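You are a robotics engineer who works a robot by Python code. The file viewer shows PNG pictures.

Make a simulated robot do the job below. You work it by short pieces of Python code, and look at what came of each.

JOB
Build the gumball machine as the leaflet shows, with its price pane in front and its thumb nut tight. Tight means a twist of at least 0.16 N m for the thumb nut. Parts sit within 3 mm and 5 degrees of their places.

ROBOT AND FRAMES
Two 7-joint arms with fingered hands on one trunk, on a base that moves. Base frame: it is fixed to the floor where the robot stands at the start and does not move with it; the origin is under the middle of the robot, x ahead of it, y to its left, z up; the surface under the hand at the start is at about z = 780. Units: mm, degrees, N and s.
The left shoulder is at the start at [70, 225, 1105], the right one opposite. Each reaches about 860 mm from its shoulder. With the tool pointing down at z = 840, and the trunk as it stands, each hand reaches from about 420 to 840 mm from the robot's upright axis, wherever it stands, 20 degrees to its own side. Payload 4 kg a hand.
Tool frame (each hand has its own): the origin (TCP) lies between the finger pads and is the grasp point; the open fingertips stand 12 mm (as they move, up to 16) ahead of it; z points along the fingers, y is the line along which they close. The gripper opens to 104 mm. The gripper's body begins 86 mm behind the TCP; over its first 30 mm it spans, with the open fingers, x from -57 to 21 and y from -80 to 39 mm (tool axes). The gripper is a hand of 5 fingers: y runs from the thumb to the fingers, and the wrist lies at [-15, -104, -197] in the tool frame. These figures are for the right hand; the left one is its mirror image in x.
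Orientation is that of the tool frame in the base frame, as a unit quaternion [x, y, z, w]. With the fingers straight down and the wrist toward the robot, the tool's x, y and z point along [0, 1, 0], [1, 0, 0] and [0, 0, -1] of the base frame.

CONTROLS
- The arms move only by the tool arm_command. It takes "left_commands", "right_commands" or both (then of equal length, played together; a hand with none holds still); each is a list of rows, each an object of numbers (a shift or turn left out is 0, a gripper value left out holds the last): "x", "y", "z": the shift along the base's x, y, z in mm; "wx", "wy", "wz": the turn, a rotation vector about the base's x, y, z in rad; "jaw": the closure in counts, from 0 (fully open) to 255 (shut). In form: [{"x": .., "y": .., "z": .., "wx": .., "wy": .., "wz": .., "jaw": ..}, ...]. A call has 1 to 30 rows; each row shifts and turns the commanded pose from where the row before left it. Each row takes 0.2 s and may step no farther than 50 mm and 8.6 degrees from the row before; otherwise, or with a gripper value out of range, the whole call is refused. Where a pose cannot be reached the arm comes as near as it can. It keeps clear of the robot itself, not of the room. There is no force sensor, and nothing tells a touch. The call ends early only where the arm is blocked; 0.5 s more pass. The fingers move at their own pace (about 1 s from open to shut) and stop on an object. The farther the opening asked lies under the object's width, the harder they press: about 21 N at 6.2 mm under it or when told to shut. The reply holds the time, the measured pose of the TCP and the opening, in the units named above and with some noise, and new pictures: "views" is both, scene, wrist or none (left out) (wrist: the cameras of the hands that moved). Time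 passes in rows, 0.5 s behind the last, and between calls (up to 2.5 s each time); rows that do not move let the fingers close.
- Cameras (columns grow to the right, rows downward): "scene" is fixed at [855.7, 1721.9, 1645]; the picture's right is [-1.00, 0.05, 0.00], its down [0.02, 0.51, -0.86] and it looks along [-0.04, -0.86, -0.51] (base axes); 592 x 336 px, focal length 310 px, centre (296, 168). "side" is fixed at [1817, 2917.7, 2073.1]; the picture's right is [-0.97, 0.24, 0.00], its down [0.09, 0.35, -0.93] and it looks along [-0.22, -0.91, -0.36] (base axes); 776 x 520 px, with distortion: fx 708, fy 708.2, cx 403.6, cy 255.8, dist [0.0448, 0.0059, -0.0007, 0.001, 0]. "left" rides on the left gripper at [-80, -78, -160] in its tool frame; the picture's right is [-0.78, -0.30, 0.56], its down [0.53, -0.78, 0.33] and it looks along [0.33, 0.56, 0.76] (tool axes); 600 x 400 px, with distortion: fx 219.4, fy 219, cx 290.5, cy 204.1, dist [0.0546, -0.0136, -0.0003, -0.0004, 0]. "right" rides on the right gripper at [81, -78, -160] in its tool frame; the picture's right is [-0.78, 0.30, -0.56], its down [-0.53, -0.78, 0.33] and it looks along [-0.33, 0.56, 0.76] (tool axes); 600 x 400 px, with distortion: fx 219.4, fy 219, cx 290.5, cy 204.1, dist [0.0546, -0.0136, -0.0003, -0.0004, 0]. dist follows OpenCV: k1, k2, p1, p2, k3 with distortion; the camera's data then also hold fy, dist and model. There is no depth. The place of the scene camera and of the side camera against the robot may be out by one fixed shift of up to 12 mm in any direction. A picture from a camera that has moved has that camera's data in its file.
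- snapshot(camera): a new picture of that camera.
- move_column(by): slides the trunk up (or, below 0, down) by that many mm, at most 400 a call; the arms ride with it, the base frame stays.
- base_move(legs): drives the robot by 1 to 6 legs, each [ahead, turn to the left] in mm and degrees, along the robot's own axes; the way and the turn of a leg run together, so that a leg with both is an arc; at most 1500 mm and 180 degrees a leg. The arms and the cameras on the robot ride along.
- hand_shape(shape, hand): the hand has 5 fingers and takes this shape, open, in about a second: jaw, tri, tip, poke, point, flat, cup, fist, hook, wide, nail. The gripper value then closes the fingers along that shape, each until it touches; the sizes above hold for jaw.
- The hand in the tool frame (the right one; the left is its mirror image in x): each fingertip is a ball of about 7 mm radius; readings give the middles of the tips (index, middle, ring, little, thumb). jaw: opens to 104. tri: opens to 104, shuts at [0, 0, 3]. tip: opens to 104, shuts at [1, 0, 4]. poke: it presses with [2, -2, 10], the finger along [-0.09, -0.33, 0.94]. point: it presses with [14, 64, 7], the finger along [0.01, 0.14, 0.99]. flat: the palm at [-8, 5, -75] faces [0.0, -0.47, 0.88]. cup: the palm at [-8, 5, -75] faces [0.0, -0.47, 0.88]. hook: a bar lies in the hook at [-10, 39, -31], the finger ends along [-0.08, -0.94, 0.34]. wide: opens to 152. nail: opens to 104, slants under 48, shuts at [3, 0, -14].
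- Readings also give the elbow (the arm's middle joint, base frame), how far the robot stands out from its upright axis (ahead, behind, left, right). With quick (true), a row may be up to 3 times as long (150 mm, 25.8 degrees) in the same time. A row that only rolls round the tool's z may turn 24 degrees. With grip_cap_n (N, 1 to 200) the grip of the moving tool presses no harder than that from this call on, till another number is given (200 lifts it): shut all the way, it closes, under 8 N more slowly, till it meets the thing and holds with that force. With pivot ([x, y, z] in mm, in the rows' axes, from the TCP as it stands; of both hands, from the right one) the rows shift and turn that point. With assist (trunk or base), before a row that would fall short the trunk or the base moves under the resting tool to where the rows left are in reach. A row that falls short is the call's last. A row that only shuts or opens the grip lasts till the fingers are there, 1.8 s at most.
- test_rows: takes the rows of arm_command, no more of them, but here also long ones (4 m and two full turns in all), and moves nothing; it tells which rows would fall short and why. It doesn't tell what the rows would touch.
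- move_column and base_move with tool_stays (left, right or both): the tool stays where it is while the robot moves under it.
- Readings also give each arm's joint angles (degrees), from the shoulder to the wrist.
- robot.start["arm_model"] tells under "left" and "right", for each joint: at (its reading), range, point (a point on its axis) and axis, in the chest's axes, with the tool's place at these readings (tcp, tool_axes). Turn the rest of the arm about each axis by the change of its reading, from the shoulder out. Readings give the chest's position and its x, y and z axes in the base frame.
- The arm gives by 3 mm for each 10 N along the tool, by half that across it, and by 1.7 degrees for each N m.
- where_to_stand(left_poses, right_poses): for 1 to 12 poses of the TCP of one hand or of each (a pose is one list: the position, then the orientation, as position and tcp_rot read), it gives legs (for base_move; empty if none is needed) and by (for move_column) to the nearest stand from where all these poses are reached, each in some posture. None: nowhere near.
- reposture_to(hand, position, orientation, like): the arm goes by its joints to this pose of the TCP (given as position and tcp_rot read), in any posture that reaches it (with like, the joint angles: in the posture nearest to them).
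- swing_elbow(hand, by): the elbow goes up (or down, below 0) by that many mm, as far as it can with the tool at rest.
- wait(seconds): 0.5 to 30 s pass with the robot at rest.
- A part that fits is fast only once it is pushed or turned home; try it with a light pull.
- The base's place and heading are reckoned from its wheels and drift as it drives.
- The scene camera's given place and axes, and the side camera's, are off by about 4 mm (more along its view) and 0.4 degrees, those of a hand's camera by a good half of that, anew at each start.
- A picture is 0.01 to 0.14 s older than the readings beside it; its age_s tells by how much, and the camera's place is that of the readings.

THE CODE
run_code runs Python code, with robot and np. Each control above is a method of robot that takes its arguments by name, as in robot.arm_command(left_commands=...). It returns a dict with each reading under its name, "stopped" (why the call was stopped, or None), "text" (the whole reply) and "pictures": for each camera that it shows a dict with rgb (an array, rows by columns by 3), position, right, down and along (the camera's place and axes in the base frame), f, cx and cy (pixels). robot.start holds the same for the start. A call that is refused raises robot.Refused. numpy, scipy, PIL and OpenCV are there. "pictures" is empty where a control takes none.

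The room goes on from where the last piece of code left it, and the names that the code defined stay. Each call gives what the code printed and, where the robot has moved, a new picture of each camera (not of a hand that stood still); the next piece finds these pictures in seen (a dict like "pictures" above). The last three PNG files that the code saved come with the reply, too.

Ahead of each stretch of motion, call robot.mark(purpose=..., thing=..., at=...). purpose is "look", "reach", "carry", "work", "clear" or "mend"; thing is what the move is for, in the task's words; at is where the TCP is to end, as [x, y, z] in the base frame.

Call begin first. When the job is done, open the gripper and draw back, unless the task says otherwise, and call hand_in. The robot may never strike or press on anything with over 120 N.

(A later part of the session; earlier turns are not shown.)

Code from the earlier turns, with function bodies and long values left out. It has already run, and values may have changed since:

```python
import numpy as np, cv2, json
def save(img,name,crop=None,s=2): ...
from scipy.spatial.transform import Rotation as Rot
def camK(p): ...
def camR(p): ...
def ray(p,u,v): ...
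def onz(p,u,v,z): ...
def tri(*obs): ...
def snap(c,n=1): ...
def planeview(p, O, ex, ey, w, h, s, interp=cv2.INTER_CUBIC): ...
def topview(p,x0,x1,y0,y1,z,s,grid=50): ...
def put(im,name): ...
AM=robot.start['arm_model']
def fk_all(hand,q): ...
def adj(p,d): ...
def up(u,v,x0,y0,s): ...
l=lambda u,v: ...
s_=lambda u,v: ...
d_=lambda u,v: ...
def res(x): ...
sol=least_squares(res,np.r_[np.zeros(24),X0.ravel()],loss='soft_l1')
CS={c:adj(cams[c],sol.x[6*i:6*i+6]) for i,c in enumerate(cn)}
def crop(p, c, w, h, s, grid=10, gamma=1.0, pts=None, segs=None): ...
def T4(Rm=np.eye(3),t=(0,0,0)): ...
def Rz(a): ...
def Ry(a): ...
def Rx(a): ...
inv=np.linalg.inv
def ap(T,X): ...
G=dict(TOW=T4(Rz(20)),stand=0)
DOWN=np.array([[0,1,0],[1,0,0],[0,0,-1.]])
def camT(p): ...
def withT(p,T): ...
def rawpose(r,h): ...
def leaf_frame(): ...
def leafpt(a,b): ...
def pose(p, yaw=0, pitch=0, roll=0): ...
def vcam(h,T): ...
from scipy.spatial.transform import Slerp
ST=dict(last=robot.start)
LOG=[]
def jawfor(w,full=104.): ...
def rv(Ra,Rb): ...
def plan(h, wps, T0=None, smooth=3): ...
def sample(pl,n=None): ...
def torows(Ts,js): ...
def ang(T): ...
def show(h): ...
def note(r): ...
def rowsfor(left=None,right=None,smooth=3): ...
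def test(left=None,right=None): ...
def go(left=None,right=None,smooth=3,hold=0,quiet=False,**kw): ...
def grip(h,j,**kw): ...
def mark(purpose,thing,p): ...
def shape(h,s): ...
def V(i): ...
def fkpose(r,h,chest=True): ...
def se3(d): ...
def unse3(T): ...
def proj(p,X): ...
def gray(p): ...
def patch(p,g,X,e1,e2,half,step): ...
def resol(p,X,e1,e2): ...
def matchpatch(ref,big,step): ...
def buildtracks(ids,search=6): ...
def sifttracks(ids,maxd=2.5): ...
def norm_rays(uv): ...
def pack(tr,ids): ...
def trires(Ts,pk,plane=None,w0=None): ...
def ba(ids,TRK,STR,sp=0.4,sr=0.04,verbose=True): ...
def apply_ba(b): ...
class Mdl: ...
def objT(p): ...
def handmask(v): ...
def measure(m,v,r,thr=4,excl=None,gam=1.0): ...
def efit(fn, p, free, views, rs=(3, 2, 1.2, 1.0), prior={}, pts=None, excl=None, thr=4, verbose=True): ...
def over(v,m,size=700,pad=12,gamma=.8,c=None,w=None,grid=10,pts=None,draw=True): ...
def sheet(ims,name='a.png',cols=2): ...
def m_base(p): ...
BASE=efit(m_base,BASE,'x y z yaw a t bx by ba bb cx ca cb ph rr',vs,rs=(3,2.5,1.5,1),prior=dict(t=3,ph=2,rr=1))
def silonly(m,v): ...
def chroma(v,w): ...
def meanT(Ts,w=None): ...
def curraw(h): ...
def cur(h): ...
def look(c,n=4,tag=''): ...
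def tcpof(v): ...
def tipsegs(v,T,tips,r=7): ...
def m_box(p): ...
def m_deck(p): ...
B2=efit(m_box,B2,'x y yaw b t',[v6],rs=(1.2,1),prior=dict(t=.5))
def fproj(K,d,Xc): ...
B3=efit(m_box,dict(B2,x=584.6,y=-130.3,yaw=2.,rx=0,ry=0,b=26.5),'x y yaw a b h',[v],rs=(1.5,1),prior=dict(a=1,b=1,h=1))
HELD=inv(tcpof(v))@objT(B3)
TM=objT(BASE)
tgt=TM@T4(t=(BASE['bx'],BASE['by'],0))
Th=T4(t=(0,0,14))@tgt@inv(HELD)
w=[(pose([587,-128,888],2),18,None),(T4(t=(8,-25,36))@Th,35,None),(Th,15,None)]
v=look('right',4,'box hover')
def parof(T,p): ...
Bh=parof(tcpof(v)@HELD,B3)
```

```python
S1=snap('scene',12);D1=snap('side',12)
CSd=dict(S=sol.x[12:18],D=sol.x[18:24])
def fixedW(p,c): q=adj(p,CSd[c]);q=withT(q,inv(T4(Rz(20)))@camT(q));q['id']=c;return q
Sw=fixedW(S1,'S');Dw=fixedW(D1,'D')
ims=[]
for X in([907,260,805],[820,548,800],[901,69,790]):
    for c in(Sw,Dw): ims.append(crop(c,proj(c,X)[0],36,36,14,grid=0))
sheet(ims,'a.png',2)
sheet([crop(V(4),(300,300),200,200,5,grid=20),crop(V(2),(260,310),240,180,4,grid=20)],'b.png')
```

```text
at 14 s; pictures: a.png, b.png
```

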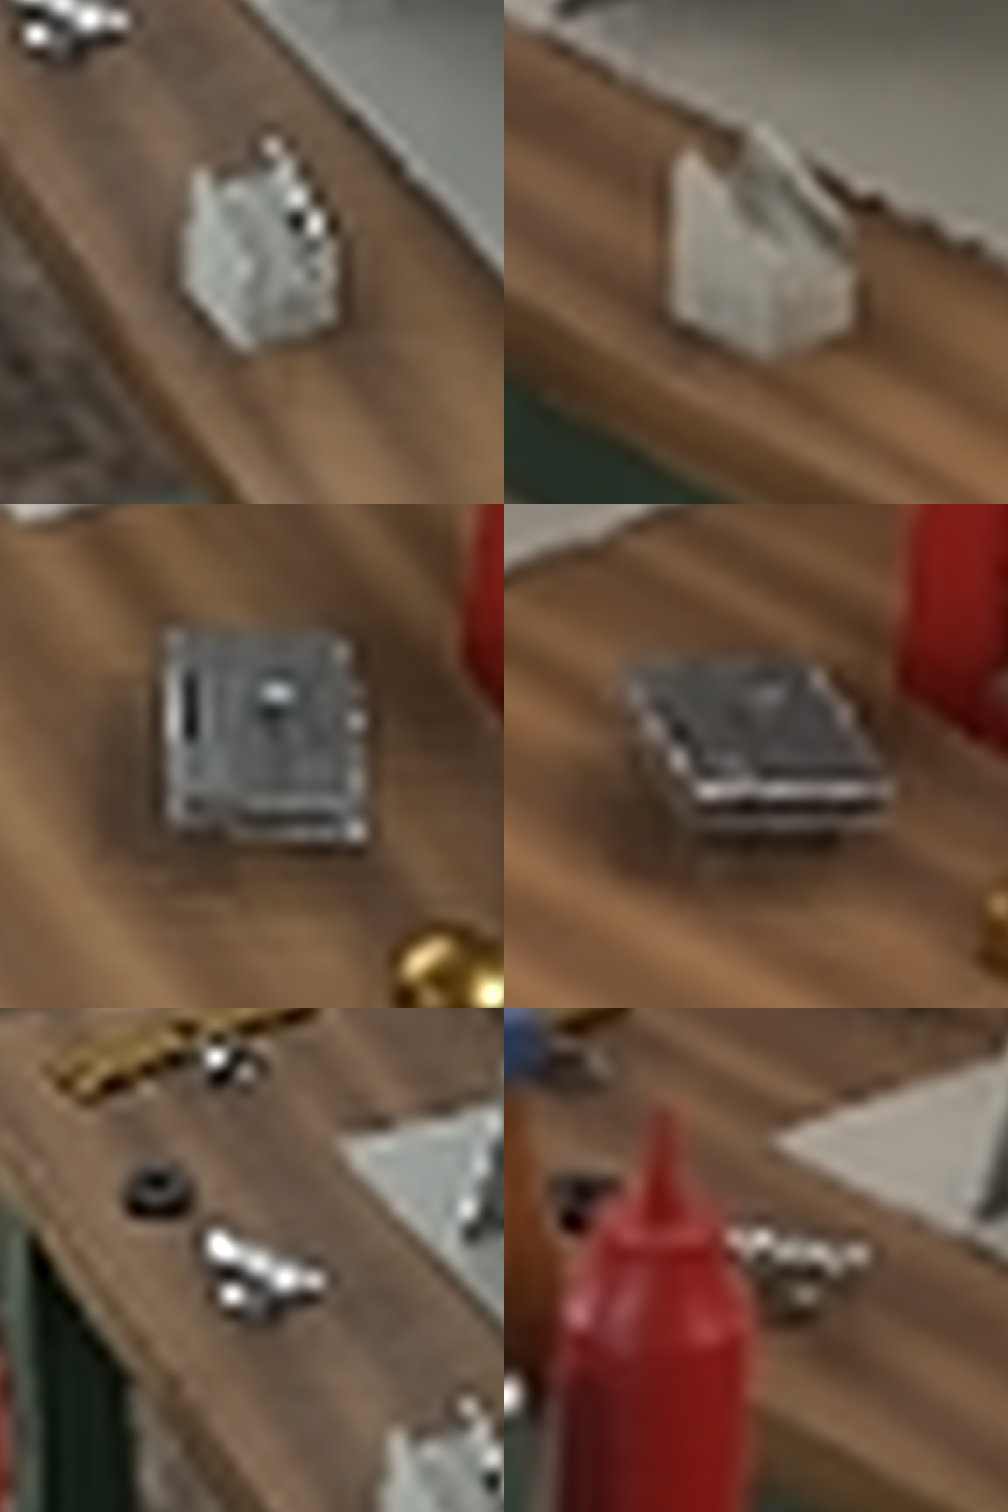

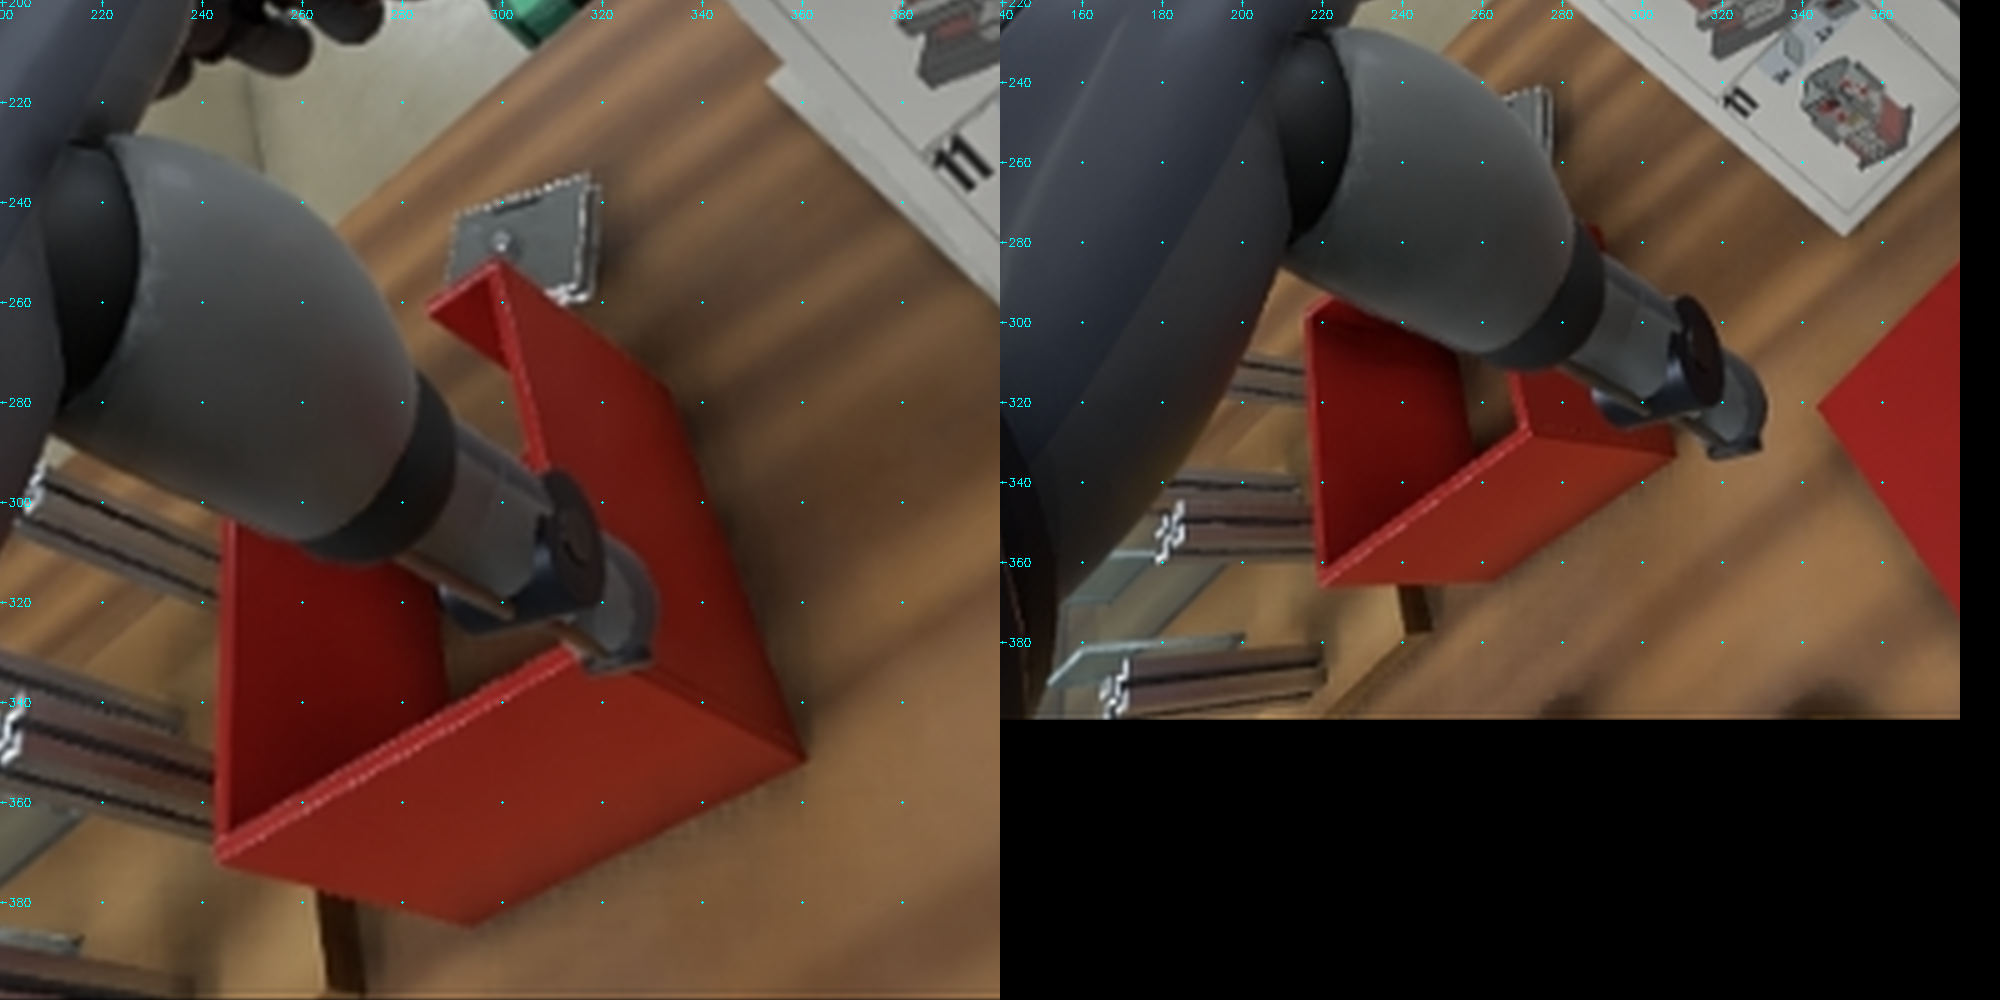

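```python
LIM=np.array(AM['left']['range'],float)
Z0={}
for h in('left','right'):
    p,Rm,pts,axs=fk_all(h,[0]*7);U,_,Vt=np.linalg.svd(Rm);Z0[h]=dict(S=pts[1].copy(),T=T4(U@Vt,p-pts[5]))
Lu=np.hypot(20,330);Lf=np.hypot(20,310)
def ikall(h,Tc,psis=np.arange(-180,180,6.)):
    # Tc: TCP pose in the chest frame -> joint sets, elbow, wrist, swivel
    s=1 if h=='left' else -1;S=Z0[h]['S'];Tw=Tc@inv(Z0[h]['T']);Wc=Tw[:3,3];R7=Tw[:3,:3];d=Wc-S;D_=np.linalg.norm(d)
    c=(D_*D_-Lu*Lu-Lf*Lf)/(2*Lu*Lf)
    if abs(c)>1: return np.zeros((0,7)),np.zeros((0,3)),Wc,np.zeros(0)
    q4=np.degrees(np.arccos(c)+np.arctan2(20,330)+np.arctan2(20,310))
    e0=np.array([20,0,-330.]);w0=e0+Ry(-q4)@np.array([-20,0,-310.]);a=w0/np.linalg.norm(w0);b=e0-a*(a@e0);b/=np.linalg.norm(b);F0=np.c_[a,b,np.cross(a,b)]
    n=d/D_;u=np.array([0,0,-1.])+n*n[2];u/=np.linalg.norm(u)+1e-9;v=np.cross(n,u)*s
    ps=np.radians(psis);bb=np.cos(ps)[:,None]*u+np.sin(ps)[:,None]*v;F=np.stack([np.broadcast_to(n,bb.shape),bb,np.cross(n,bb)],2)
    R3=F@F0.T;E=S+R3@e0
    y=np.degrees(np.arctan2(R3[:,0,2],R3[:,2,2]));x=np.degrees(np.arcsin(np.clip(-R3[:,1,2],-1,1)));z=np.degrees(np.arctan2(R3[:,1,0],R3[:,1,1]))
    Rw_=np.transpose(R3@Ry(-q4),(0,2,1))@R7
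    b6=np.degrees(np.arccos(np.clip(Rw_[:,2,2],-1,1)));a5=np.degrees(np.arctan2(Rw_[:,1,2],Rw_[:,0,2]));a7=np.degrees(np.arctan2(Rw_[:,2,1],-Rw_[:,2,0]))
    wr=lambda t,lo=-180:(t-lo)%360+lo;Q=[]
    for (Y,X,Z) in((y,x,z),(y+180,180-x,z+180)):
        for (A,B,C) in((a5,b6,a7),(a5+180,-b6,a7+180)):
            Q.append(np.stack([wr(-Y,-128),wr(s*X,-118),wr(s*Z),np.full(len(y),q4),wr(s*A),-B,wr(s*C)],1))
    return np.concatenate(Q),np.tile(E,(4,1)),Wc,np.tile(psis,4)
def margin(Q):
    lo=LIM[:,0].copy();lo[1]=-19
    m=np.minimum(Q-lo,LIM[:,1]-Q);m[...,3]=np.minimum((Q[...,3]-12),144-Q[...,3]);return m.min(-1)
def chestT(st): return T4(Rz(st[2]),(st[0],st[1],st[3] if len(st)>3 else 1105))
def curchest():
    r=ST['last'];U,_,Vt=np.linalg.svd(np.array(r['chest axes']).T);return inv(G['TOW'])@T4(U@Vt,r['chest position'])
def curstand():
    C=curchest();return (C[0,3],C[1,3],np.degrees(np.arctan2(C[1,0],C[0,0])),C[2,3])
for h in('left','right'):
    Q,E,Wc,ps=ikall(h,inv(curchest())@cur(h),np.arange(-180,180,1.));q=np.array(ST['last'][h+'_joint angles']);i=np.abs(Q-q).max(1).argmin();print(Q[i],q,ps[i],ap(curchest(),E[i]))
for r in [robot.start]+LOG:
    o=[]
    for h in('left','right'):
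        q=np.array(r[h+'_joint angles']);p,Rm,_,_=fk_all(h,q);Q,E,Wc,ps=ikall(h,T4(Rm,p),np.arange(-180,180,1.));i=np.abs(Q-q).max(1).argmin();mm=margin(Q);br=i//360;j=mm[br*360:br*360+360].argmax()
        o+=[h,ps[i],round(mm[i]),'best',ps[j],round(mm[br*360+j])]
    print(*o)
OBS={}
def obox(name,c,half,Rm=np.eye(3)): OBS[name]=(inv(T4(Rm,c)),np.array(half,float))
obox('bench',(655,450,760),(302,612,20));obox('bench2',(655,1500,760),(302,430,20))
O,ex,u_,W,H=leaf_frame();obox('leaflet',O+ex*W/2+u_*H/2,(W/2,H/2,3),np.c_[ex,u_,np.cross(ex,u_)])
for k,a in enumerate((70,350)):
    pa=O+ex*a;obox('gus%d'%k,(pa[0]+125,pa[1]+5,840),(55,4,60));obox('gusb%d'%k,(pa[0]+125,pa[1]+5,930),(28,4,45))
obox('rod',(493.7,173.6,935),(4,4,136));obox('plate',(493.7,173.6,792),(79,79,12))
obox('body',(668,575,840),(66,66,60));obox('posts',(715,770,850),(70,50,60));obox('panes',(705,880,850),(80,70,55));obox('tray',(455,730,800),(75,100,20))
obox('deck',(473,-55,795),(75,75,12),Rz(-8));obox('deckposts',(473,-55,825),(6,57,20),Rz(-8));obox('lid',(502,366,795),(80,80,15))
obox('sofa',(1500,-520,500),(680,40,510));obox('bottles',(1075,250,860),(35,60,110))
def sdf(X,skip=(),which=False):
    ks=[k for k in OBS if k not in skip];ds=[]
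    for k in ks:
        Ti,hf=OBS[k];q=np.abs(ap(Ti,X))-hf;ds.append(np.linalg.norm(np.maximum(q,0),axis=-1)+np.minimum(q.max(-1),0))
    ds=np.array(ds);return (ds,ks) if which else ds.min(0)
HS=np.array([[-15,-104,-197,50],[-15,-72,-155,43],[-15,-45,-118,34],[0,-15,-90,23],[-35,-15,-92,23],[8,12,-68,14],[-12,14,-68,14],[-45,10,-72,13],[4,-48,-72,20],[2,-45,-42,14],[-30,10,-40,12],[-43,8,-48,11],[81,-78,-160,24],[70,-92,-180,24],[35,-80,-165,20]],float)
def handsph(h,T):
    P=HS[:,:3].copy()
    if h=='left':P[:,0]*=-1
    return ap(T,P),HS[:,3]
def evalpose(h,T,st,skip=(),psis=np.arange(-180,180,6.)):
    C=chestT(st);Q,E,Wc,ps=ikall(h,inv(C)@T,psis)
    if not len(Q): return None
    m=margin(Q);ok=m>-3
    if not ok.any(): return None
    Q,E,ps,m=Q[ok],E[ok],ps[ok],m[ok];S=Z0[h]['S'];t=np.linspace(0,1,7)[None,:,None]
    up=S+(E-S)[:,None,:]*t[:,2:];fo=E[:,None,:]+(Wc-E)[:,None,:]*t
    hp,hr=handsph(h,T);ch=(sdf(hp,skip)-hr).min()
    ce=np.minimum((sdf(ap(C,up),skip)-55).min(1),(sdf(ap(C,fo),skip)-np.linspace(55,42,7)).min(1))
    tor=lambda X:np.linalg.norm(np.maximum(np.abs(X-[0,0,0])-[50,90,400],0),axis=-1)-55
    cs=np.minimum((tor(fo)-50).min(1),(tor(ap(inv(C),hp))-hr).min())
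    return dict(Q=Q,E=ap(C,E),ps=ps,m=m,ce=ce,cs=cs,ch=ch)
def score(h,T,st,skip=(),hand=False):
    e=evalpose(h,T,st,skip)
    if e is None: return -99,None
    s=np.minimum(np.minimum(e['m'],e['ce']/1.5),e['cs']/1.5)
    if hand:s=np.minimum(s,e['ch'])
    i=s.argmax();return round(float(s[i]),1),dict(q=e['Q'][i].round(),ps=e['ps'][i],m=e['m'][i].round(),ce=e['ce'][i].round(),cs=e['cs'][i].round(),ch=round(e['ch']))
print(curstand(),score('right',cur('right'),curstand()),score('left',cur('left'),curstand()))
```

```text
[ 70.22 116.13 -70.24  97.26 112.85 -34.81 -16.98] [ 70.5 116.  -70.3  96.9 112.8 -35.1 -17.1] 95.0 [ 135.57  514.12 1153.53]
[  87.06  -21.17  -91.84   75.57 -129.     81.06  -99.68] [  86.7  -21.2  -91.6   75.6 -129.3   81.3  -99.8] 89.0 [ 318.01 -208.62 1087.59]
left 89.0 22 best 64.0 22 right 101.0 13 best 120.0 27
left 89.0 22 best 64.0 22 right 101.0 13 best 120.0 27
left 93.0 28 best 56.0 32 right 103.0 23 best 99.0 23
left 95.0 31 best 73.0 34 right 96.0 16 best 89.0 17
left 95.0 31 best 73.0 34 right 87.0 15 best 83.0 15
left 95.0 31 best 73.0 34 right 88.0 29 best 85.0 29
left 95.0 31 best 73.0 34 right 89.0 29 best 84.0 29
left 95.0 31 best 73.0 34 right 89.0 29 best 84.0 29
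left 95.0 31 best 73.0 34 right 88.0 -2 best 86.0 -2
(np.float64(0.22214053848974857), np.float64(0.0255652334134571), np.float64(-20.000001145915544), np.float64(1103.7000000000003)) (-2.2, {'q': array([ 84., -21., -89.,  76.,  47., -83.,  78.]), 'ps': np.float64(84.0), 'm': np.float64(-2.0), 'ce': np.float64(73.0), 'cs': np.float64(205.0), 'ch': 31}) (40.0, {'q': array([-20.,  61.,  65.,  97.,  76., -75., -13.]), 'ps': np.float64(42.0), 'm': np.float64(40.0), 'ce': np.float64(183.0), 'cs': np.float64(328.0), 'ch': 134})
at 14 s; pictures: none, as the robot has not moved
```

```python
def uncrop(c,X,w,s,a,b):
    q=proj(c,X)[0];return (int(round(q[0]-w/2))+(a+.5)/s-.5,int(round(q[1]-w/2))+(b+.5)/s-.5)
X=[907,260,805]
for n,a,b in[('peak far',(202,170),(688,148)),('peak near',(272,143),(765,120)),('front far',(248,350),(772,360)),('front near',(338,320),(853,328)),('back far',(185,268),(672,322))]:
    print(n,tri((Sw,*uncrop(Sw,X,36,14,*a)),(Dw,*uncrop(Dw,X,36,14,b[0]-504,b[1]))),onz(Sw,*uncrop(Sw,X,36,14,*a),780),onz(Dw,*uncrop(Dw,X,36,14,b[0]-504,b[1]),780))
print(pose([0,0,0],0,0,60)[:3,2])
res_=[]
for xr in(60,100):
 for yr in(250,320,390,460,530,600):
  for hd in(-75,-60,-45,-30,-15,0):
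   for zc in(1005,1105,1205):
    st=(xr,yr,hd,zc)
    pk=max([(score('left',pose([907,255,815],0,pt,-ro),st,hand=True)[0],ro,pt) for ro in(30,45,60) for pt in(0,)])
    if pk[0]<0: continue
    pl=max([(score('left',pose([468,173.6,835],90,0,-ro),st,skip=('deckposts',))[0],ro) for ro in(30,45,60)])
    bx=score('right',pose([500,135,836],0),st)[0]
    res_.append((st,pk,pl,bx))
print(*res_,sep='\n')
```

```text
peak far (array([922.89, 243.36, 834.02]), [1.4, 1.4]) [891.11 172.72 780.  ] [843.56 158.65 780.  ]
peak near (array([899.49, 248.31, 839.96]), [0.1, 0.1]) [861.58 166.73 780.  ] [811.57 157.17 780.  ]
front far (array([920.91, 278.95, 782.79]), [0.2, 0.2]) [919.28 275.15 780.  ] [917.24 275.35 780.  ]
front near (array([886.14, 274.56, 781.65]), [0.7, 0.7]) [884.95 271.47 780.  ] [884.39 273.36 780.  ]
back far (array([922.59, 235.42, 781.94]), [5.2, 5.2]) [919.97 224.55 780.  ] [924.62 241.6  780.  ]
[ 0.    0.87 -0.5 ]
((60, 250, -75, 1005), (1.5, 60, 0), (-99, 60), -99)
((60, 250, -60, 1005), (8.7, 60, 0), (2.1, 60), -99)
((60, 250, -60, 1105), (6.1, 60, 0), (6.1, 45), -99)
((60, 250, -45, 1005), (9.9, 60, 0), (13.2, 30), 10.9)
((60, 250, -45, 1105), (9.7, 60, 0), (10.0, 30), 11.1)
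((60, 250, -30, 1005), (9.7, 60, 0), (20.4, 30), 27.2)
((60, 250, -30, 1105), (8.3, 60, 0), (16.2, 30), 27.3)
((60, 250, -15, 1005), (3.2, 60, 0), (11.5, 30), 21.7)
((60, 320, -75, 1005), (9.1, 60, 0), (2.5, 30), -99)
((60, 320, -75, 1105), (8.4, 60, 0), (6.7, 30), -99)
((60, 320, -60, 1005), (10.8, 60, 0), (8.7, 60), 3.4)
((60, 320, -60, 1105), (10.8, 60, 0), (6.6, 45), 3.6)
((60, 320, -60, 1205), (6.2, 60, 0), (9.1, 45), 3.9)
((60, 320, -45, 1005), (10.8, 60, 0), (16.1, 30), 20.5)
((60, 320, -45, 1105), (10.8, 60, 0), (12.9, 45), 20.6)
((60, 320, -45, 1205), (7.5, 60, 0), (11.6, 30), 20.5)
((60, 320, -30, 1005), (6.1, 60, 0), (14.4, 30), 31.6)
((60, 320, -30, 1105), (10.8, 60, 0), (14.3, 30), 32.9)
((60, 320, -15, 1005), (5.2, 60, 0), (3.3, 30), 18.6)
((60, 390, -75, 1005), (10.8, 60, 0), (2.3, 30), -99)
((60, 390, -75, 1105), (10.8, 60, 0), (6.2, 60), -99)
((60, 390, -75, 1205), (8.8, 60, 0), (8.8, 45), -99)
((60, 390, -60, 1005), (10.8, 60, 0), (11.0, 45), 10.2)
((60, 390, -60, 1105), (10.8, 60, 0), (9.9, 45), 10.1)
((60, 390, -60, 1205), (10.8, 60, 0), (11.0, 30), 9.4)
((60, 390, -45, 1005), (6.1, 60, 0), (15.5, 30), 28.9)
((60, 390, -45, 1105), (10.8, 60, 0), (16.0, 30), 28.9)
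((60, 390, -45, 1205), (10.8, 60, 0), (14.1, 30), 27.9)
((60, 390, -30, 1005), (4.2, 60, 0), (7.6, 30), 31.8)
((60, 390, -30, 1105), (10.8, 60, 0), (7.6, 30), 33.1)
((60, 460, -75, 1005), (10.8, 60, 0), (4.3, 30), -99)
((60, 460, -75, 1105), (10.8, 60, 0), (6.2, 60), -99)
((60, 460, -75, 1205), (10.8, 60, 0), (10.2, 45), -99)
((60, 460, -60, 1005), (10.8, 60, 0), (11.7, 30), 15.1)
((60, 460, -60, 1105), (10.8, 60, 0), (12.5, 30), 14.9)
((60, 460, -60, 1205), (10.8, 60, 0), (13.8, 30), 13.3)
((60, 460, -45, 1005), (5.7, 45, 0), (11.1, 30), 35.8)
((60, 460, -45, 1105), (10.8, 60, 0), (12.4, 30), 35.5)
((60, 460, -45, 1205), (10.8, 60, 0), (12.7, 30), 33.8)
((60, 460, -30, 1005), (3.6, 45, 0), (-1.7, 30), 34.9)
((60, 460, -30, 1105), (7.8, 60, 0), (-1.3, 30), 36.1)
((60, 530, -75, 1005), (10.8, 60, 0), (9.0, 30), -99)
((60, 530, -75, 1105), (10.8, 60, 0), (9.0, 45), -99)
((60, 530, -75, 1205), (10.8, 60, 0), (13.5, 30), -99)
((60, 530, -60, 1005), (10.8, 60, 0), (9.4, 30), 17.9)
((60, 530, -60, 1105), (10.8, 60, 0), (13.9, 30), 17.6)
((60, 530, -60, 1205), (10.8, 60, 0), (15.8, 30), 15.1)
((60, 530, -45, 1005), (5.7, 45, 0), (3.6, 30), 40.6)
((60, 530, -45, 1105), (8.7, 60, 0), (4.1, 30), 40.1)
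((60, 530, -30, 1005), (3.4, 60, 0), (-99, 60), 40.6)
((60, 600, -75, 1005), (10.8, 60, 0), (6.8, 30), -99)
((60, 600, -75, 1105), (10.8, 60, 0), (11.2, 30), -99)
((60, 600, -75, 1205), (10.8, 60, 0), (16.2, 30), -99)
((60, 600, -60, 1005), (5.7, 45, 0), (5.1, 30), 17.9)
((60, 600, -60, 1105), (10.1, 60, 0), (9.7, 30), 17.3)
((60, 600, -60, 1205), (10.8, 60, 0), (9.6, 30), 13.5)
((60, 600, -45, 1005), (5.7, 45, 0), (-99, 60), 42.9)
((60, 600, -45, 1105), (9.2, 60, 0), (-99, 60), 42.5)
((100, 250, -75, 1005), (5.7, 60, 0), (-99, 60), -99)
((100, 250, -75, 1105), (2.5, 60, 0), (3.8, 60), -99)
((100, 250, -60, 1005), (10.8, 60, 0), (2.8, 60), -0.1)
((100, 250, -60, 1105), (10.0, 60, 0), (7.0, 45), 0.6)
((100, 250, -60, 1205), (3.8, 60, 0), (12.0, 30), 2.9)
((100, 250, -45, 1005), (10.8, 60, 0), (11.4, 30), 14.4)
((100, 250, -45, 1105), (10.8, 60, 0), (13.0, 45), 14.8)
((100, 250, -45, 1205), (8.6, 60, 0), (11.4, 30), 16.5)
((100, 250, -30, 1005), (5.2, 60, 0), (16.0, 30), 25.7)
((100, 250, -30, 1105), (10.8, 60, 0), (12.5, 30), 27.0)
((100, 250, -30, 1205), (6.7, 60, 0), (11.9, 30), 31.1)
((100, 250, -15, 1005), (9.6, 60, 0), (8.9, 30), 13.8)
((100, 250, -15, 1105), (9.6, 60, 0), (6.8, 30), 15.3)
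((100, 320, -75, 1005), (10.8, 60, 0), (4.2, 60), -99)
((100, 320, -75, 1105), (10.8, 60, 0), (5.6, 45), -99)
((100, 320, -75, 1205), (6.2, 60, 0), (13.7, 30), -99)
((100, 320, -60, 1005), (10.8, 60, 0), (13.3, 45), 8.8)
((100, 320, -60, 1105), (10.8, 60, 0), (12.8, 45), 9.1)
((100, 320, -60, 1205), (10.8, 60, 0), (12.1, 30), 10.0)
((100, 320, -45, 1005), (10.8, 60, 0), (16.5, 30), 24.9)
((100, 320, -45, 1105), (10.8, 60, 0), (12.5, 45), 25.1)
((100, 320, -45, 1205), (10.8, 60, 0), (11.8, 30), 25.5)
((100, 320, -30, 1005), (5.9, 60, 0), (11.0, 30), 22.9)
((100, 320, -30, 1105), (10.8, 60, 0), (7.7, 30), 24.2)
((100, 320, -30, 1205), (10.8, 60, 0), (8.3, 30), 31.4)
((100, 320, -15, 1005), (5.8, 60, 0), (1.5, 30), 10.5)
((100, 320, -15, 1105), (10.8, 60, 0), (0.6, 30), 12.0)
((100, 390, -75, 1005), (10.8, 60, 0), (5.6, 60), -1.1)
((100, 390, -75, 1105), (10.8, 60, 0), (9.4, 45), -0.9)
((100, 390, -75, 1205), (10.8, 60, 0), (12.1, 30), -0.8)
((100, 390, -60, 1005), (10.8, 60, 0), (10.6, 45), 16.2)
((100, 390, -60, 1105), (10.8, 60, 0), (11.4, 45), 16.3)
((100, 390, -60, 1205), (10.8, 60, 0), (11.2, 30), 16.1)
((100, 390, -45, 1005), (10.8, 60, 0), (15.1, 30), 34.2)
((100, 390, -45, 1105), (10.8, 60, 0), (13.0, 30), 34.2)
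((100, 390, -45, 1205), (10.8, 60, 0), (12.3, 30), 33.5)
((100, 390, -30, 1005), (5.7, 45, 0), (4.5, 30), 23.1)
((100, 390, -30, 1105), (10.8, 60, 0), (4.2, 30), 24.5)
((100, 390, -30, 1205), (10.8, 60, 0), (3.9, 30), 31.6)
((100, 390, -15, 1005), (3.7, 60, 0), (-99, 60), 10.5)
((100, 390, -15, 1105), (8.7, 60, 0), (-99, 60), 11.9)
((100, 460, -75, 1005), (10.8, 60, 0), (6.5, 45), 2.4)
((100, 460, -75, 1105), (10.8, 60, 0), (7.8, 45), 2.3)
((100, 460, -75, 1205), (10.8, 60, 0), (10.4, 30), 1.2)
((100, 460, -60, 1005), (10.8, 60, 0), (11.1, 45), 21.8)
((100, 460, -60, 1105), (10.8, 60, 0), (11.0, 45), 21.7)
((100, 460, -60, 1205), (10.8, 60, 0), (12.3, 45), 20.6)
((100, 460, -45, 1005), (6.8, 60, 0), (10.2, 30), 40.3)
((100, 460, -45, 1105), (10.8, 60, 0), (10.9, 30), 41.5)
((100, 460, -45, 1205), (10.8, 60, 0), (10.8, 30), 40.0)
((100, 460, -30, 1005), (5.7, 45, 0), (-99, 60), 26.3)
((100, 460, -30, 1105), (10.3, 60, 0), (-99, 60), 27.6)
((100, 460, -30, 1205), (5.3, 60, 0), (-99, 60), 34.6)
((100, 460, -15, 1005), (2.8, 60, 0), (-99, 60), 13.7)
((100, 530, -75, 1005), (10.8, 60, 0), (8.3, 45), 3.5)
((100, 530, -75, 1105), (10.8, 60, 0), (10.3, 45), 3.1)
((100, 530, -75, 1205), (10.8, 60, 0), (13.1, 45), 0.7)
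((100, 530, -60, 1005), (10.8, 60, 0), (10.6, 30), 25.3)
((100, 530, -60, 1105), (10.8, 60, 0), (14.0, 30), 25.0)
((100, 530, -60, 1205), (10.8, 60, 0), (15.6, 30), 23.1)
((100, 530, -45, 1005), (5.7, 45, 0), (1.0, 30), 42.9)
((100, 530, -45, 1105), (10.8, 60, 0), (2.4, 30), 42.9)
((100, 530, -45, 1205), (10.8, 60, 0), (0.9, 30), 42.9)
((100, 530, -30, 1005), (5.7, 45, 0), (-99, 60), 32.2)
((100, 530, -30, 1105), (6.3, 60, 0), (-99, 60), 33.5)
((100, 600, -75, 1005), (10.8, 60, 0), (8.5, 30), 0.7)
((100, 600, -75, 1105), (10.8, 60, 0), (12.1, 30), -0.0)
((100, 600, -75, 1205), (10.8, 60, 0), (16.2, 30), -99)
((100, 600, -60, 1005), (8.1, 60, 0), (4.9, 30), 26.3)
((100, 600, -60, 1105), (10.8, 60, 0), (8.4, 30), 25.9)
((100, 600, -60, 1205), (10.8, 60, 0), (7.7, 30), 23.0)
((100, 600, -45, 1005), (5.7, 45, 0), (-99, 60), 42.9)
((100, 600, -45, 1105), (8.2, 60, 0), (-99, 60), 42.9)
((100, 600, -30, 1005), (1.2, 45, 0), (-99, 60), 40.8)
at 14 s; pictures: none, as the robot has not moved
```

```python
def m_body(p):
    m=Mdl();m.T=objT(p);a=p['a']/2;t=p['t'];h=p['h'];s=p['s']/2;sl=p['sl']   # slot faces -x ; z = bottom
    for z,n in((0,12),(h,12)):
        m.seg((a,-a,z),(a,a,z),n,tag='o%d'%(z>0));m.seg((-a,a,z),(a,a,z),n,tag='o%d'%(z>0));m.seg((-a,-a,z),(a,-a,z),n,tag='o%d'%(z>0))
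    m.seg((-a,-a,0),(-a,a,0),12,tag='o0')
    b=a-t
    m.seg((b,-b,h),(b,b,h),12,tag='in');m.seg((-b,b,h),(b,b,h),12,tag='in');m.seg((-b,-b,h),(b,-b,h),12,tag='in')
    for j in(-1,1):
        m.seg((-a,j*a,h),(-a,j*s,h),4,tag='o1');m.seg((-b,j*b,h),(-b,j*s,h),4,tag='in')
        m.seg((-a,j*s,sl),(-a,j*s,h),10,tag='slot');m.seg((-b,j*s,sl),(-b,j*s,h),10,tag='slot')
        for i in(-1,1):m.seg((i*a,j*a,0),(i*a,j*a,h),10,tag='vert')
        m.solid(-a,a,min(j*a,j*b),max(j*a,j*b),0,h);m.solid(-a,-b,min(j*a,j*s),max(j*a,j*s),0,h)
    m.seg((-a,-s,sl),(-a,s,sl),6,tag='sill');m.solid(b,a,-a,a,0,h);m.solid(-a,-b,-a,a,0,sl)
    return m.fin()
BODY=dict(x=668,y=575,z=780.3,yaw=180,a=128,t=4,h=115,s=70,sl=8)
v2,v4,v7=V(2),V(4),V(7)
f=lambda i,j,k:(lambda p:ap(objT(p),[i*p['a']/2,j*p['a']/2,k*p['h']]))
BODY=efit(m_body,BODY,'x y yaw a h',[],rs=(0,),verbose=False,pts=[(v4,f(1,1,0),(361,351.5),1),(v4,f(1,-1,1),(243,372),1),(v4,f(1,-1,0),(293,385),1),(v4,f(-1,1,1),(299,251),1),(v4,f(-1,1,0),(333,277),1),(v2,f(1,1,1),(272,327),1),(v2,f(1,1,0),(308,333),1),(v2,f(1,-1,1),(219.5,366),1)])
print(BODY)
BODY=efit(m_body,BODY,'x y z yaw a h',[chroma(V(i),(1,-1.6,0.2)) for i in(0,2,4,7)],rs=(2,1.5,1),excl=['in','slot','sill'],thr=8)
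sheet([over(V(i),m_body(BODY)) for i in(0,2,4)]+[over(Dw,m_body(BODY))])
```

```text
{'x': 674.0728928205627, 'y': 587.2159766287833, 'z': 780.3, 'yaw': 172.59562869835526, 'a': 125.31697485849875, 't': 4, 'h': 107.91935922491969, 's': 70, 'sl': 8}
x=668.42(0.74) y=581.99(0.64) z=787.85(1.20) yaw=172.58(0.08) a=122.34(0.48) h=108.52(0.42)
   n/medres: [(0, 38, 0.1), (2, 46, 0.14), (4, 79, 0.21), (7, 82, 0.21)]
at 14 s; pictures: a.png
```

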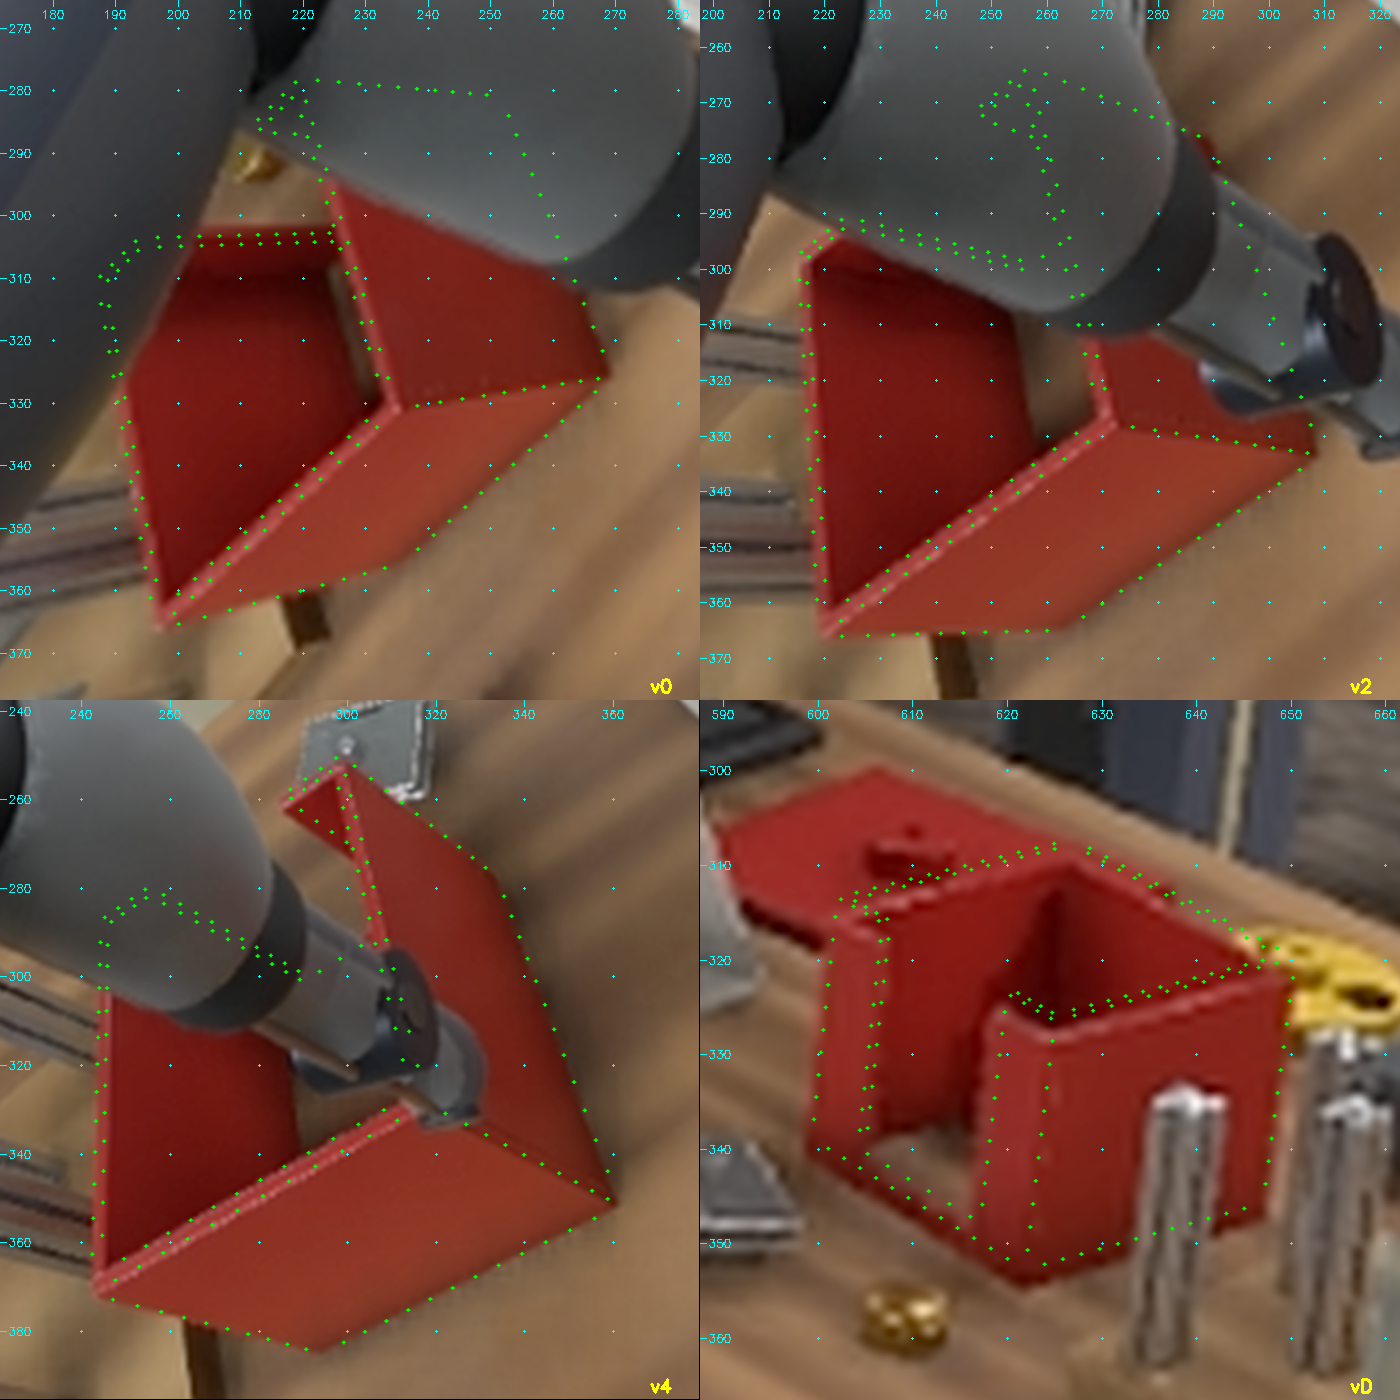

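```python
def interpT(A,B,n):
    s=Slerp([0,1],Rot.from_matrix([A[:3,:3],B[:3,:3]]));return [T4(s(t).as_matrix(),A[:3,3]*(1-t)+B[:3,3]*t) for t in np.linspace(0,1,n+1)[1:]]
def densify(Ts,sts,mm=40,dg=10):
    o=[Ts[0]];so=[sts[0]]
    for A,B,sa,sb in zip(Ts[:-1],Ts[1:],sts[:-1],sts[1:]):
        n=int(max(1,np.ceil(np.linalg.norm(A[:3,3]-B[:3,3])/mm),np.ceil(np.degrees(np.linalg.norm(rv(A[:3,:3],B[:3,:3])))/dg),np.ceil(abs(sa[2]-sb[2])/dg)))
        o+=interpT(A,B,n);so+=[tuple(np.array(sa)*(1-t)+np.array(sb)*t) for t in np.linspace(0,1,n+1)[1:]]
    return o,so
def dp(h,Ts,st,skip=(),q0=None,verbose=False,jump=28,psr=None):
    sts=st if isinstance(st,list) else [st]*len(Ts);Ts,sts=densify(Ts,sts);prev=None;hist=[]
    for T,s in zip(Ts,sts):
        e=evalpose(h,T,s,skip)
        if e is None: 
            if verbose:print('no ik at',T[:3,3],ang(T))
            return -99,None
        sc=np.minimum(np.minimum(e['m'],e['ce']/1.5),e['cs']/1.5);sc=np.where((e['ps']<-10)|(e['ps']>150),np.minimum(sc,-5),sc)
        if psr: sc=np.where((e['ps']<psr[0])|(e['ps']>psr[1]),np.minimum(sc,-5),sc)
        if prev is None:
            val=sc.copy();tot=sc.copy();bp=None
            if q0 is not None: val=np.where(np.abs(e['Q']-q0).max(1)<15,np.maximum(val,15),-90)
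        else:
            dq=np.abs(e['Q'][:,None]-prev[0][None]);ok=dq.max(2)<jump
            c=np.where(ok,np.minimum(prev[1][None],sc[:,None]),-90);tt=prev[2][None]+np.minimum(sc,25)[:,None]-0.01*(dq**2).sum(2);bp=(c+1e-4*tt).argmax(1);k=np.arange(len(bp));val=c[k,bp];tot=tt[k,bp]
        prev=(e['Q'],val,tot);hist.append((e,bp,T))
    i=(val+1e-4*tot).argmax();best=val[i];path=[]
    for e,bp,T in hist[::-1]:
        path.append((T,e['Q'][i],e['ps'][i],e['m'][i],e['ce'][i],e['cs'][i],e['ch']))
        if bp is not None:i=bp[i]
    path=path[::-1]
    if verbose:
        for T,q,ps,m,ce,cs,ch in path:print(T[:3,3].round(),ang(T).round(),q.round(),'ps',ps,'m%.0f env%.0f self%.0f hand%.0f'%(m,ce,cs,ch))
    return round(float(best),1),path
def gp(p,yaw,lean,h='left',pitch=0):
    # lean>0: the wrist leans to the little-finger side
    return pose(p,yaw,pitch,-lean if h=='left' else lean)
def pose(p,yaw=0,pitch=0,roll=0): return T4(Rz(yaw)@Rx(roll)@Ry(-pitch)@DOWN,p)
def chute_path(lean,l2=None):
    return [gp([904,260,812],0,lean),gp([890,330,880],0,lean),gp([800,500,1010],0,lean),gp([560,440,1000],30,lean),gp([430,260,930],80,lean),gp([440,175,900],90,lean),gp([468,173.6,835],90,lean)]
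def body_path(lean,st,dh=0):
    Ts=[gp([672,585,875],82.6,lean),gp([672,585,1100],82.6,lean),gp([620,450,1190],0,lean),gp([494,173.6,1190],-90,lean),gp([494,173.6,895],-90,lean)]
    z=st[3];s2=lambda zz,d:(st[0],st[1],st[2]+d,zz)
    return Ts,[s2(z,0),s2(z+200,0),s2(z+200,dh/2),s2(z+200,dh),s2(z,dh)]
for st in[(60,320,-45,1105),(60,390,-45,1105),(100,390,-45,1105),(60,460,-50,1105),(100,320,-40,1105),(60,320,-30,1105),(40,390,-55,1105)]:
    print(st,'chute',[dp('left',chute_path(l),st,('deckposts',))[0] for l in(40,50,60)],'body',[[dp('left',*body_path(l,st,dh),('body','rod'))[0] for l in(20,35)] for dh in(0,-20,20)])
```

```text
(60, 320, -45, 1105) chute [-99, -99, -99] body [[4.0, 1.3], [3.8, 1.5], [5.1, 1.6]]
(60, 390, -45, 1105) chute [-99, -99, -99] body [[1.0, -2.9], [-0.4, -99], [3.6, -1.6]]
(100, 390, -45, 1105) chute [-99, -99, -99] body [[-99, -99], [-99, -99], [-99, -99]]
(60, 460, -50, 1105) chute [-99, -99, -99] body [[-0.4, -99], [-2.5, -99], [2.6, -99]]
(100, 320, -40, 1105) chute [-99, -99, -99] body [[-2.5, -99], [-99, -99], [-0.9, -99]]
(60, 320, -30, 1105) chute [-99, -99, -99] body [[8.3, 4.5], [5.7, 3.0], [11.6, 6.5]]
(40, 390, -55, 1105) chute [-99, -99, -99] body [[3.0, -0.4], [2.5, -0.0], [4.0, -0.1]]
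at 14 s; pictures: none, as the robot has not moved
```

```python
np.set_printoptions(precision=1)
st=(60,350,-40,1105)
dp('left',chute_path(50),st,('deckposts',),verbose=True)
_=dp('left',*body_path(30,(40,320,-30,1105),0),('body','rod'),verbose=True)
```

```text
no ik at [ 594.3  448.6 1001.4] [ 25.7  -0.  -50. ]
[672. 585. 875.] [ 83.   0. -30.] [ -16.   84.    7.  123.   36. -102.  152.] ps 90.0 m13 env166 self317 hand103
[672. 585. 912.] [ 83.   0. -30.] [ -17.   84.    8.  123.   37. -102.  152.] ps 90.0 m13 env182 self317 hand110
[672. 585. 950.] [ 83.   0. -30.] [ -19.   85.   10.  123.   38. -102.  152.] ps 90.0 m13 env199 self317 hand122
[672. 585. 988.] [ 83.   0. -30.] [ -20.   85.   12.  123.   38. -102.  152.] ps 90.0 m13 env217 self317 hand143
[ 672.  585. 1025.] [ 83.   0. -30.] [ -22.   85.   14.  123.   39. -103.  151.] ps 90.0 m12 env234 self317 hand163
[ 672.  585. 1062.] [ 83.   0. -30.] [ -24.   86.   17.  124.   39. -103.  151.] ps 90.0 m12 env255 self317 hand175
[ 672.  585. 1100.] [ 83.   0. -30.] [ -26.   86.   20.  124.   40. -103.  151.] ps 90.0 m12 env279 self317 hand189
[ 666.  570. 1110.] [ 73.  -0. -30.] [ -32.   81.   30.  128.   36. -101.  140.] ps 84.0 m14 env300 self305 hand194
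[ 660.  555. 1120.] [ 64.   0. -30.] [-31.  75.  34. 131.  35. -99. 129.] ps 78.0 m13 env319 self296 hand201
[ 655.  540. 1130.] [ 55.  -0. -30.] [-29.  70.  37. 133.  35. -96. 117.] ps 72.0 m11 env336 self289 hand209
[ 649.  525. 1140.] [ 46.  -0. -30.] [-26.  66.  39. 134.  38. -93. 105.] ps 66.0 m10 env316 self286 hand218
[ 643.  510. 1150.] [ 37.  -0. -30.] [-21.  62.  40. 134.  42. -91.  94.] ps 60.0 m10 env295 self285 hand226
[ 637.  495. 1160.] [ 28.   0. -30.] [-16.  59.  40. 134.  47. -91.  82.] ps 54.0 m10 env277 self287 hand224
[ 632.  480. 1170.] [ 18.   0. -30.] [-10.  56.  40. 132.  53. -92.  72.] ps 48.0 m12 env260 self291 hand222
[ 626.  465. 1180.] [  9.   0. -30.] [ -3.  54.  38. 131.  58. -94.  62.] ps 42.0 m13 env245 self295 hand220
[ 620.  450. 1190.] [  0.  -0. -30.] [ -0.  55.  37. 128.  65. -92.  55.] ps 42.0 m16 env253 self303 hand219
[ 606.  419. 1190.] [-10.   0. -30.] [  4.  56.  32. 127.  71. -91.  50.] ps 42.0 m17 env254 self304 hand212
[ 592.  389. 1190.] [-20.  -0. -30.] [ 10.  55.  25. 126.  75. -91.  45.] ps 42.0 m18 env255 self305 hand211
[ 578.  358. 1190.] [-30.  -0. -30.] [ 17.  54.  17. 124.  79. -91.  40.] ps 42.0 m20 env256 self306 hand212
[ 564.  327. 1190.] [-40.  -0. -30.] [ 24.  53.   8. 122.  83. -91.  35.] ps 42.0 m22 env258 self303 hand218
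[ 550.  296. 1190.] [-50.   0. -30.] [ 32.  56.  -4. 119.  89. -86.  30.] ps 48.0 m25 env266 self300 hand224
[ 536.  266. 1190.] [-60.   0. -30.] [ 40.  52. -14. 115.  92. -87.  24.] ps 48.0 m28 env263 self300 hand232
[ 522.  235. 1190.] [-70.  -0. -30.] [ 47.  47. -22. 111.  95. -88.  18.] ps 48.0 m27 env268 self302 hand241
[ 508.  204. 1190.] [-80.   0. -30.] [ 54.  42. -29. 106.  98. -90.  12.] ps 48.0 m25 env255 self308 hand253
[ 494.  174. 1190.] [-90.  -0. -30.] [ 62.  39. -41. 100. 104. -87.   5.] ps 54.0 m28 env250 self316 hand265
[ 494.  174. 1153.] [-90.  -0. -30.] [ 61.  39. -41. 100. 103. -87.   4.] ps 54.0 m28 env230 self316 hand243
[ 494.  174. 1116.] [-90.  -0. -30.] [ 59.  39. -41. 100. 102. -86.   3.] ps 54.0 m29 env213 self314 hand223
[ 494.  174. 1079.] [-90.  -0. -30.] [ 57.  39. -41. 100. 101. -86.   2.] ps 54.0 m29 env196 self312 hand204
[ 494.  174. 1042.] [-90.  -0. -30.] [ 56.  39. -41. 100. 100. -85.   1.] ps 54.0 m30 env180 self310 hand181
[ 494.  174. 1006.] [-90.  -0. -30.] [ 54.  39. -41. 100.  99. -84.  -0.] ps 54.0 m31 env164 self307 hand158
[494. 174. 969.] [-90.  -0. -30.] [ 53.  39. -40. 100.  98. -84.  -1.] ps 54.0 m31 env145 self305 hand138
[494. 174. 932.] [-90.  -0. -30.] [ 51.  39. -40. 100.  97. -83.  -3.] ps 54.0 m32 env123 self302 hand120
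[494. 174. 895.] [-90.  -0. -30.] [ 50.  39. -40. 100.  96. -83.  -4.] ps 54.0 m32 env96 self300 hand99
at 14 s; pictures: none, as the robot has not moved
```

```python
obox('body',(672,585,836),(64,64,57),Rz(172.6));obox('mech',(820,548,797),(32,40,20));obox('foot',(725,200,783),(100,210,4),Rz(2.7))
def chute_path(lean):
    return [gp([904,256,811],0,lean),gp([900,275,850],0,lean),gp([870,440,960],0,lean),gp([760,500,1020],10,lean),gp([640,420,1020],35,lean),gp([540,290,950],65,lean),gp([440,225,890],90,lean),gp([450,173.6,870],90,lean),gp([465,173.6,831],90,lean)]
for st in[(60,320,-45,1105),(60,320,-38,1105),(60,320,-30,1105),(60,350,-38,1105),(40,350,-40,1105),(30,320,-45,1105),(60,390,-45,1105),(60,350,-38,1180),(80,320,-30,1105),(40,280,-35,1105)]:
    print(st,'chute',[dp('left',chute_path(l),st,('deckposts',))[0] for l in(40,50,60)],'body',[dp('left',*body_path(l,(*st[:3],zc),0),('body','rod'))[0] for l in(22,30) for zc in(1105,1200)],score('right',pose([500,135,836],0),st)[0])
_=dp('left',chute_path(50),(60,350,-38,1105),('deckposts',),verbose=True)
print([inv(T4(Rz(20)))@np.r_[onz(CS['S'],u/2.5,v/2.5,0),1] for u,v in[(1205,420),(1390,635),(1440,665)]])
```

```text
(60, 320, -45, 1105) chute [-99, -99, -99] body [3.6, 4.9, 2.2, 5.2] 20.6
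(60, 320, -38, 1105) chute [-99, -99, -99] body [5.0, 6.1, 3.2, 6.1] 28.8
(60, 320, -30, 1105) chute [-99, -99, -99] body [7.9, 8.8, 5.8, 8.3] 32.9
(60, 350, -38, 1105) chute [-99, -99, -99] body [3.8, 4.7, 1.7, 4.4] 32.8
(40, 350, -40, 1105) chute [-99, -99, -99] body [7.0, 7.9, 4.9, 7.5] 28.0
(30, 320, -45, 1105) chute [-99, -99, -99] body [9.2, 10.3, 7.7, 10.4] 16.9
(60, 390, -45, 1105) chute [-99, -99, -99] body [0.5, 1.5, -1.7, 1.0] 28.9
(60, 350, -38, 1180) chute [-99, -99, -99] body [3.8, 4.7, 1.7, 4.4] 32.4
(80, 320, -30, 1105) chute [-99, -99, -99] body [4.0, 5.0, 1.9, 4.7] 28.5
(40, 280, -35, 1105) chute [-99, -99, -99] body [11.9, 13.0, 10.3, 13.0] 24.6
no ik at [ 640.  420. 1020.] [ 35.   0. -50.]
[array([-1358.4,  -458.5,     0. ,     1. ]), array([-844.4,  582. ,    0. ,    1. ]), array([-856.3,  701.7,    0. ,    1. ])]
at 14 s; pictures: none, as the robot has not moved
```

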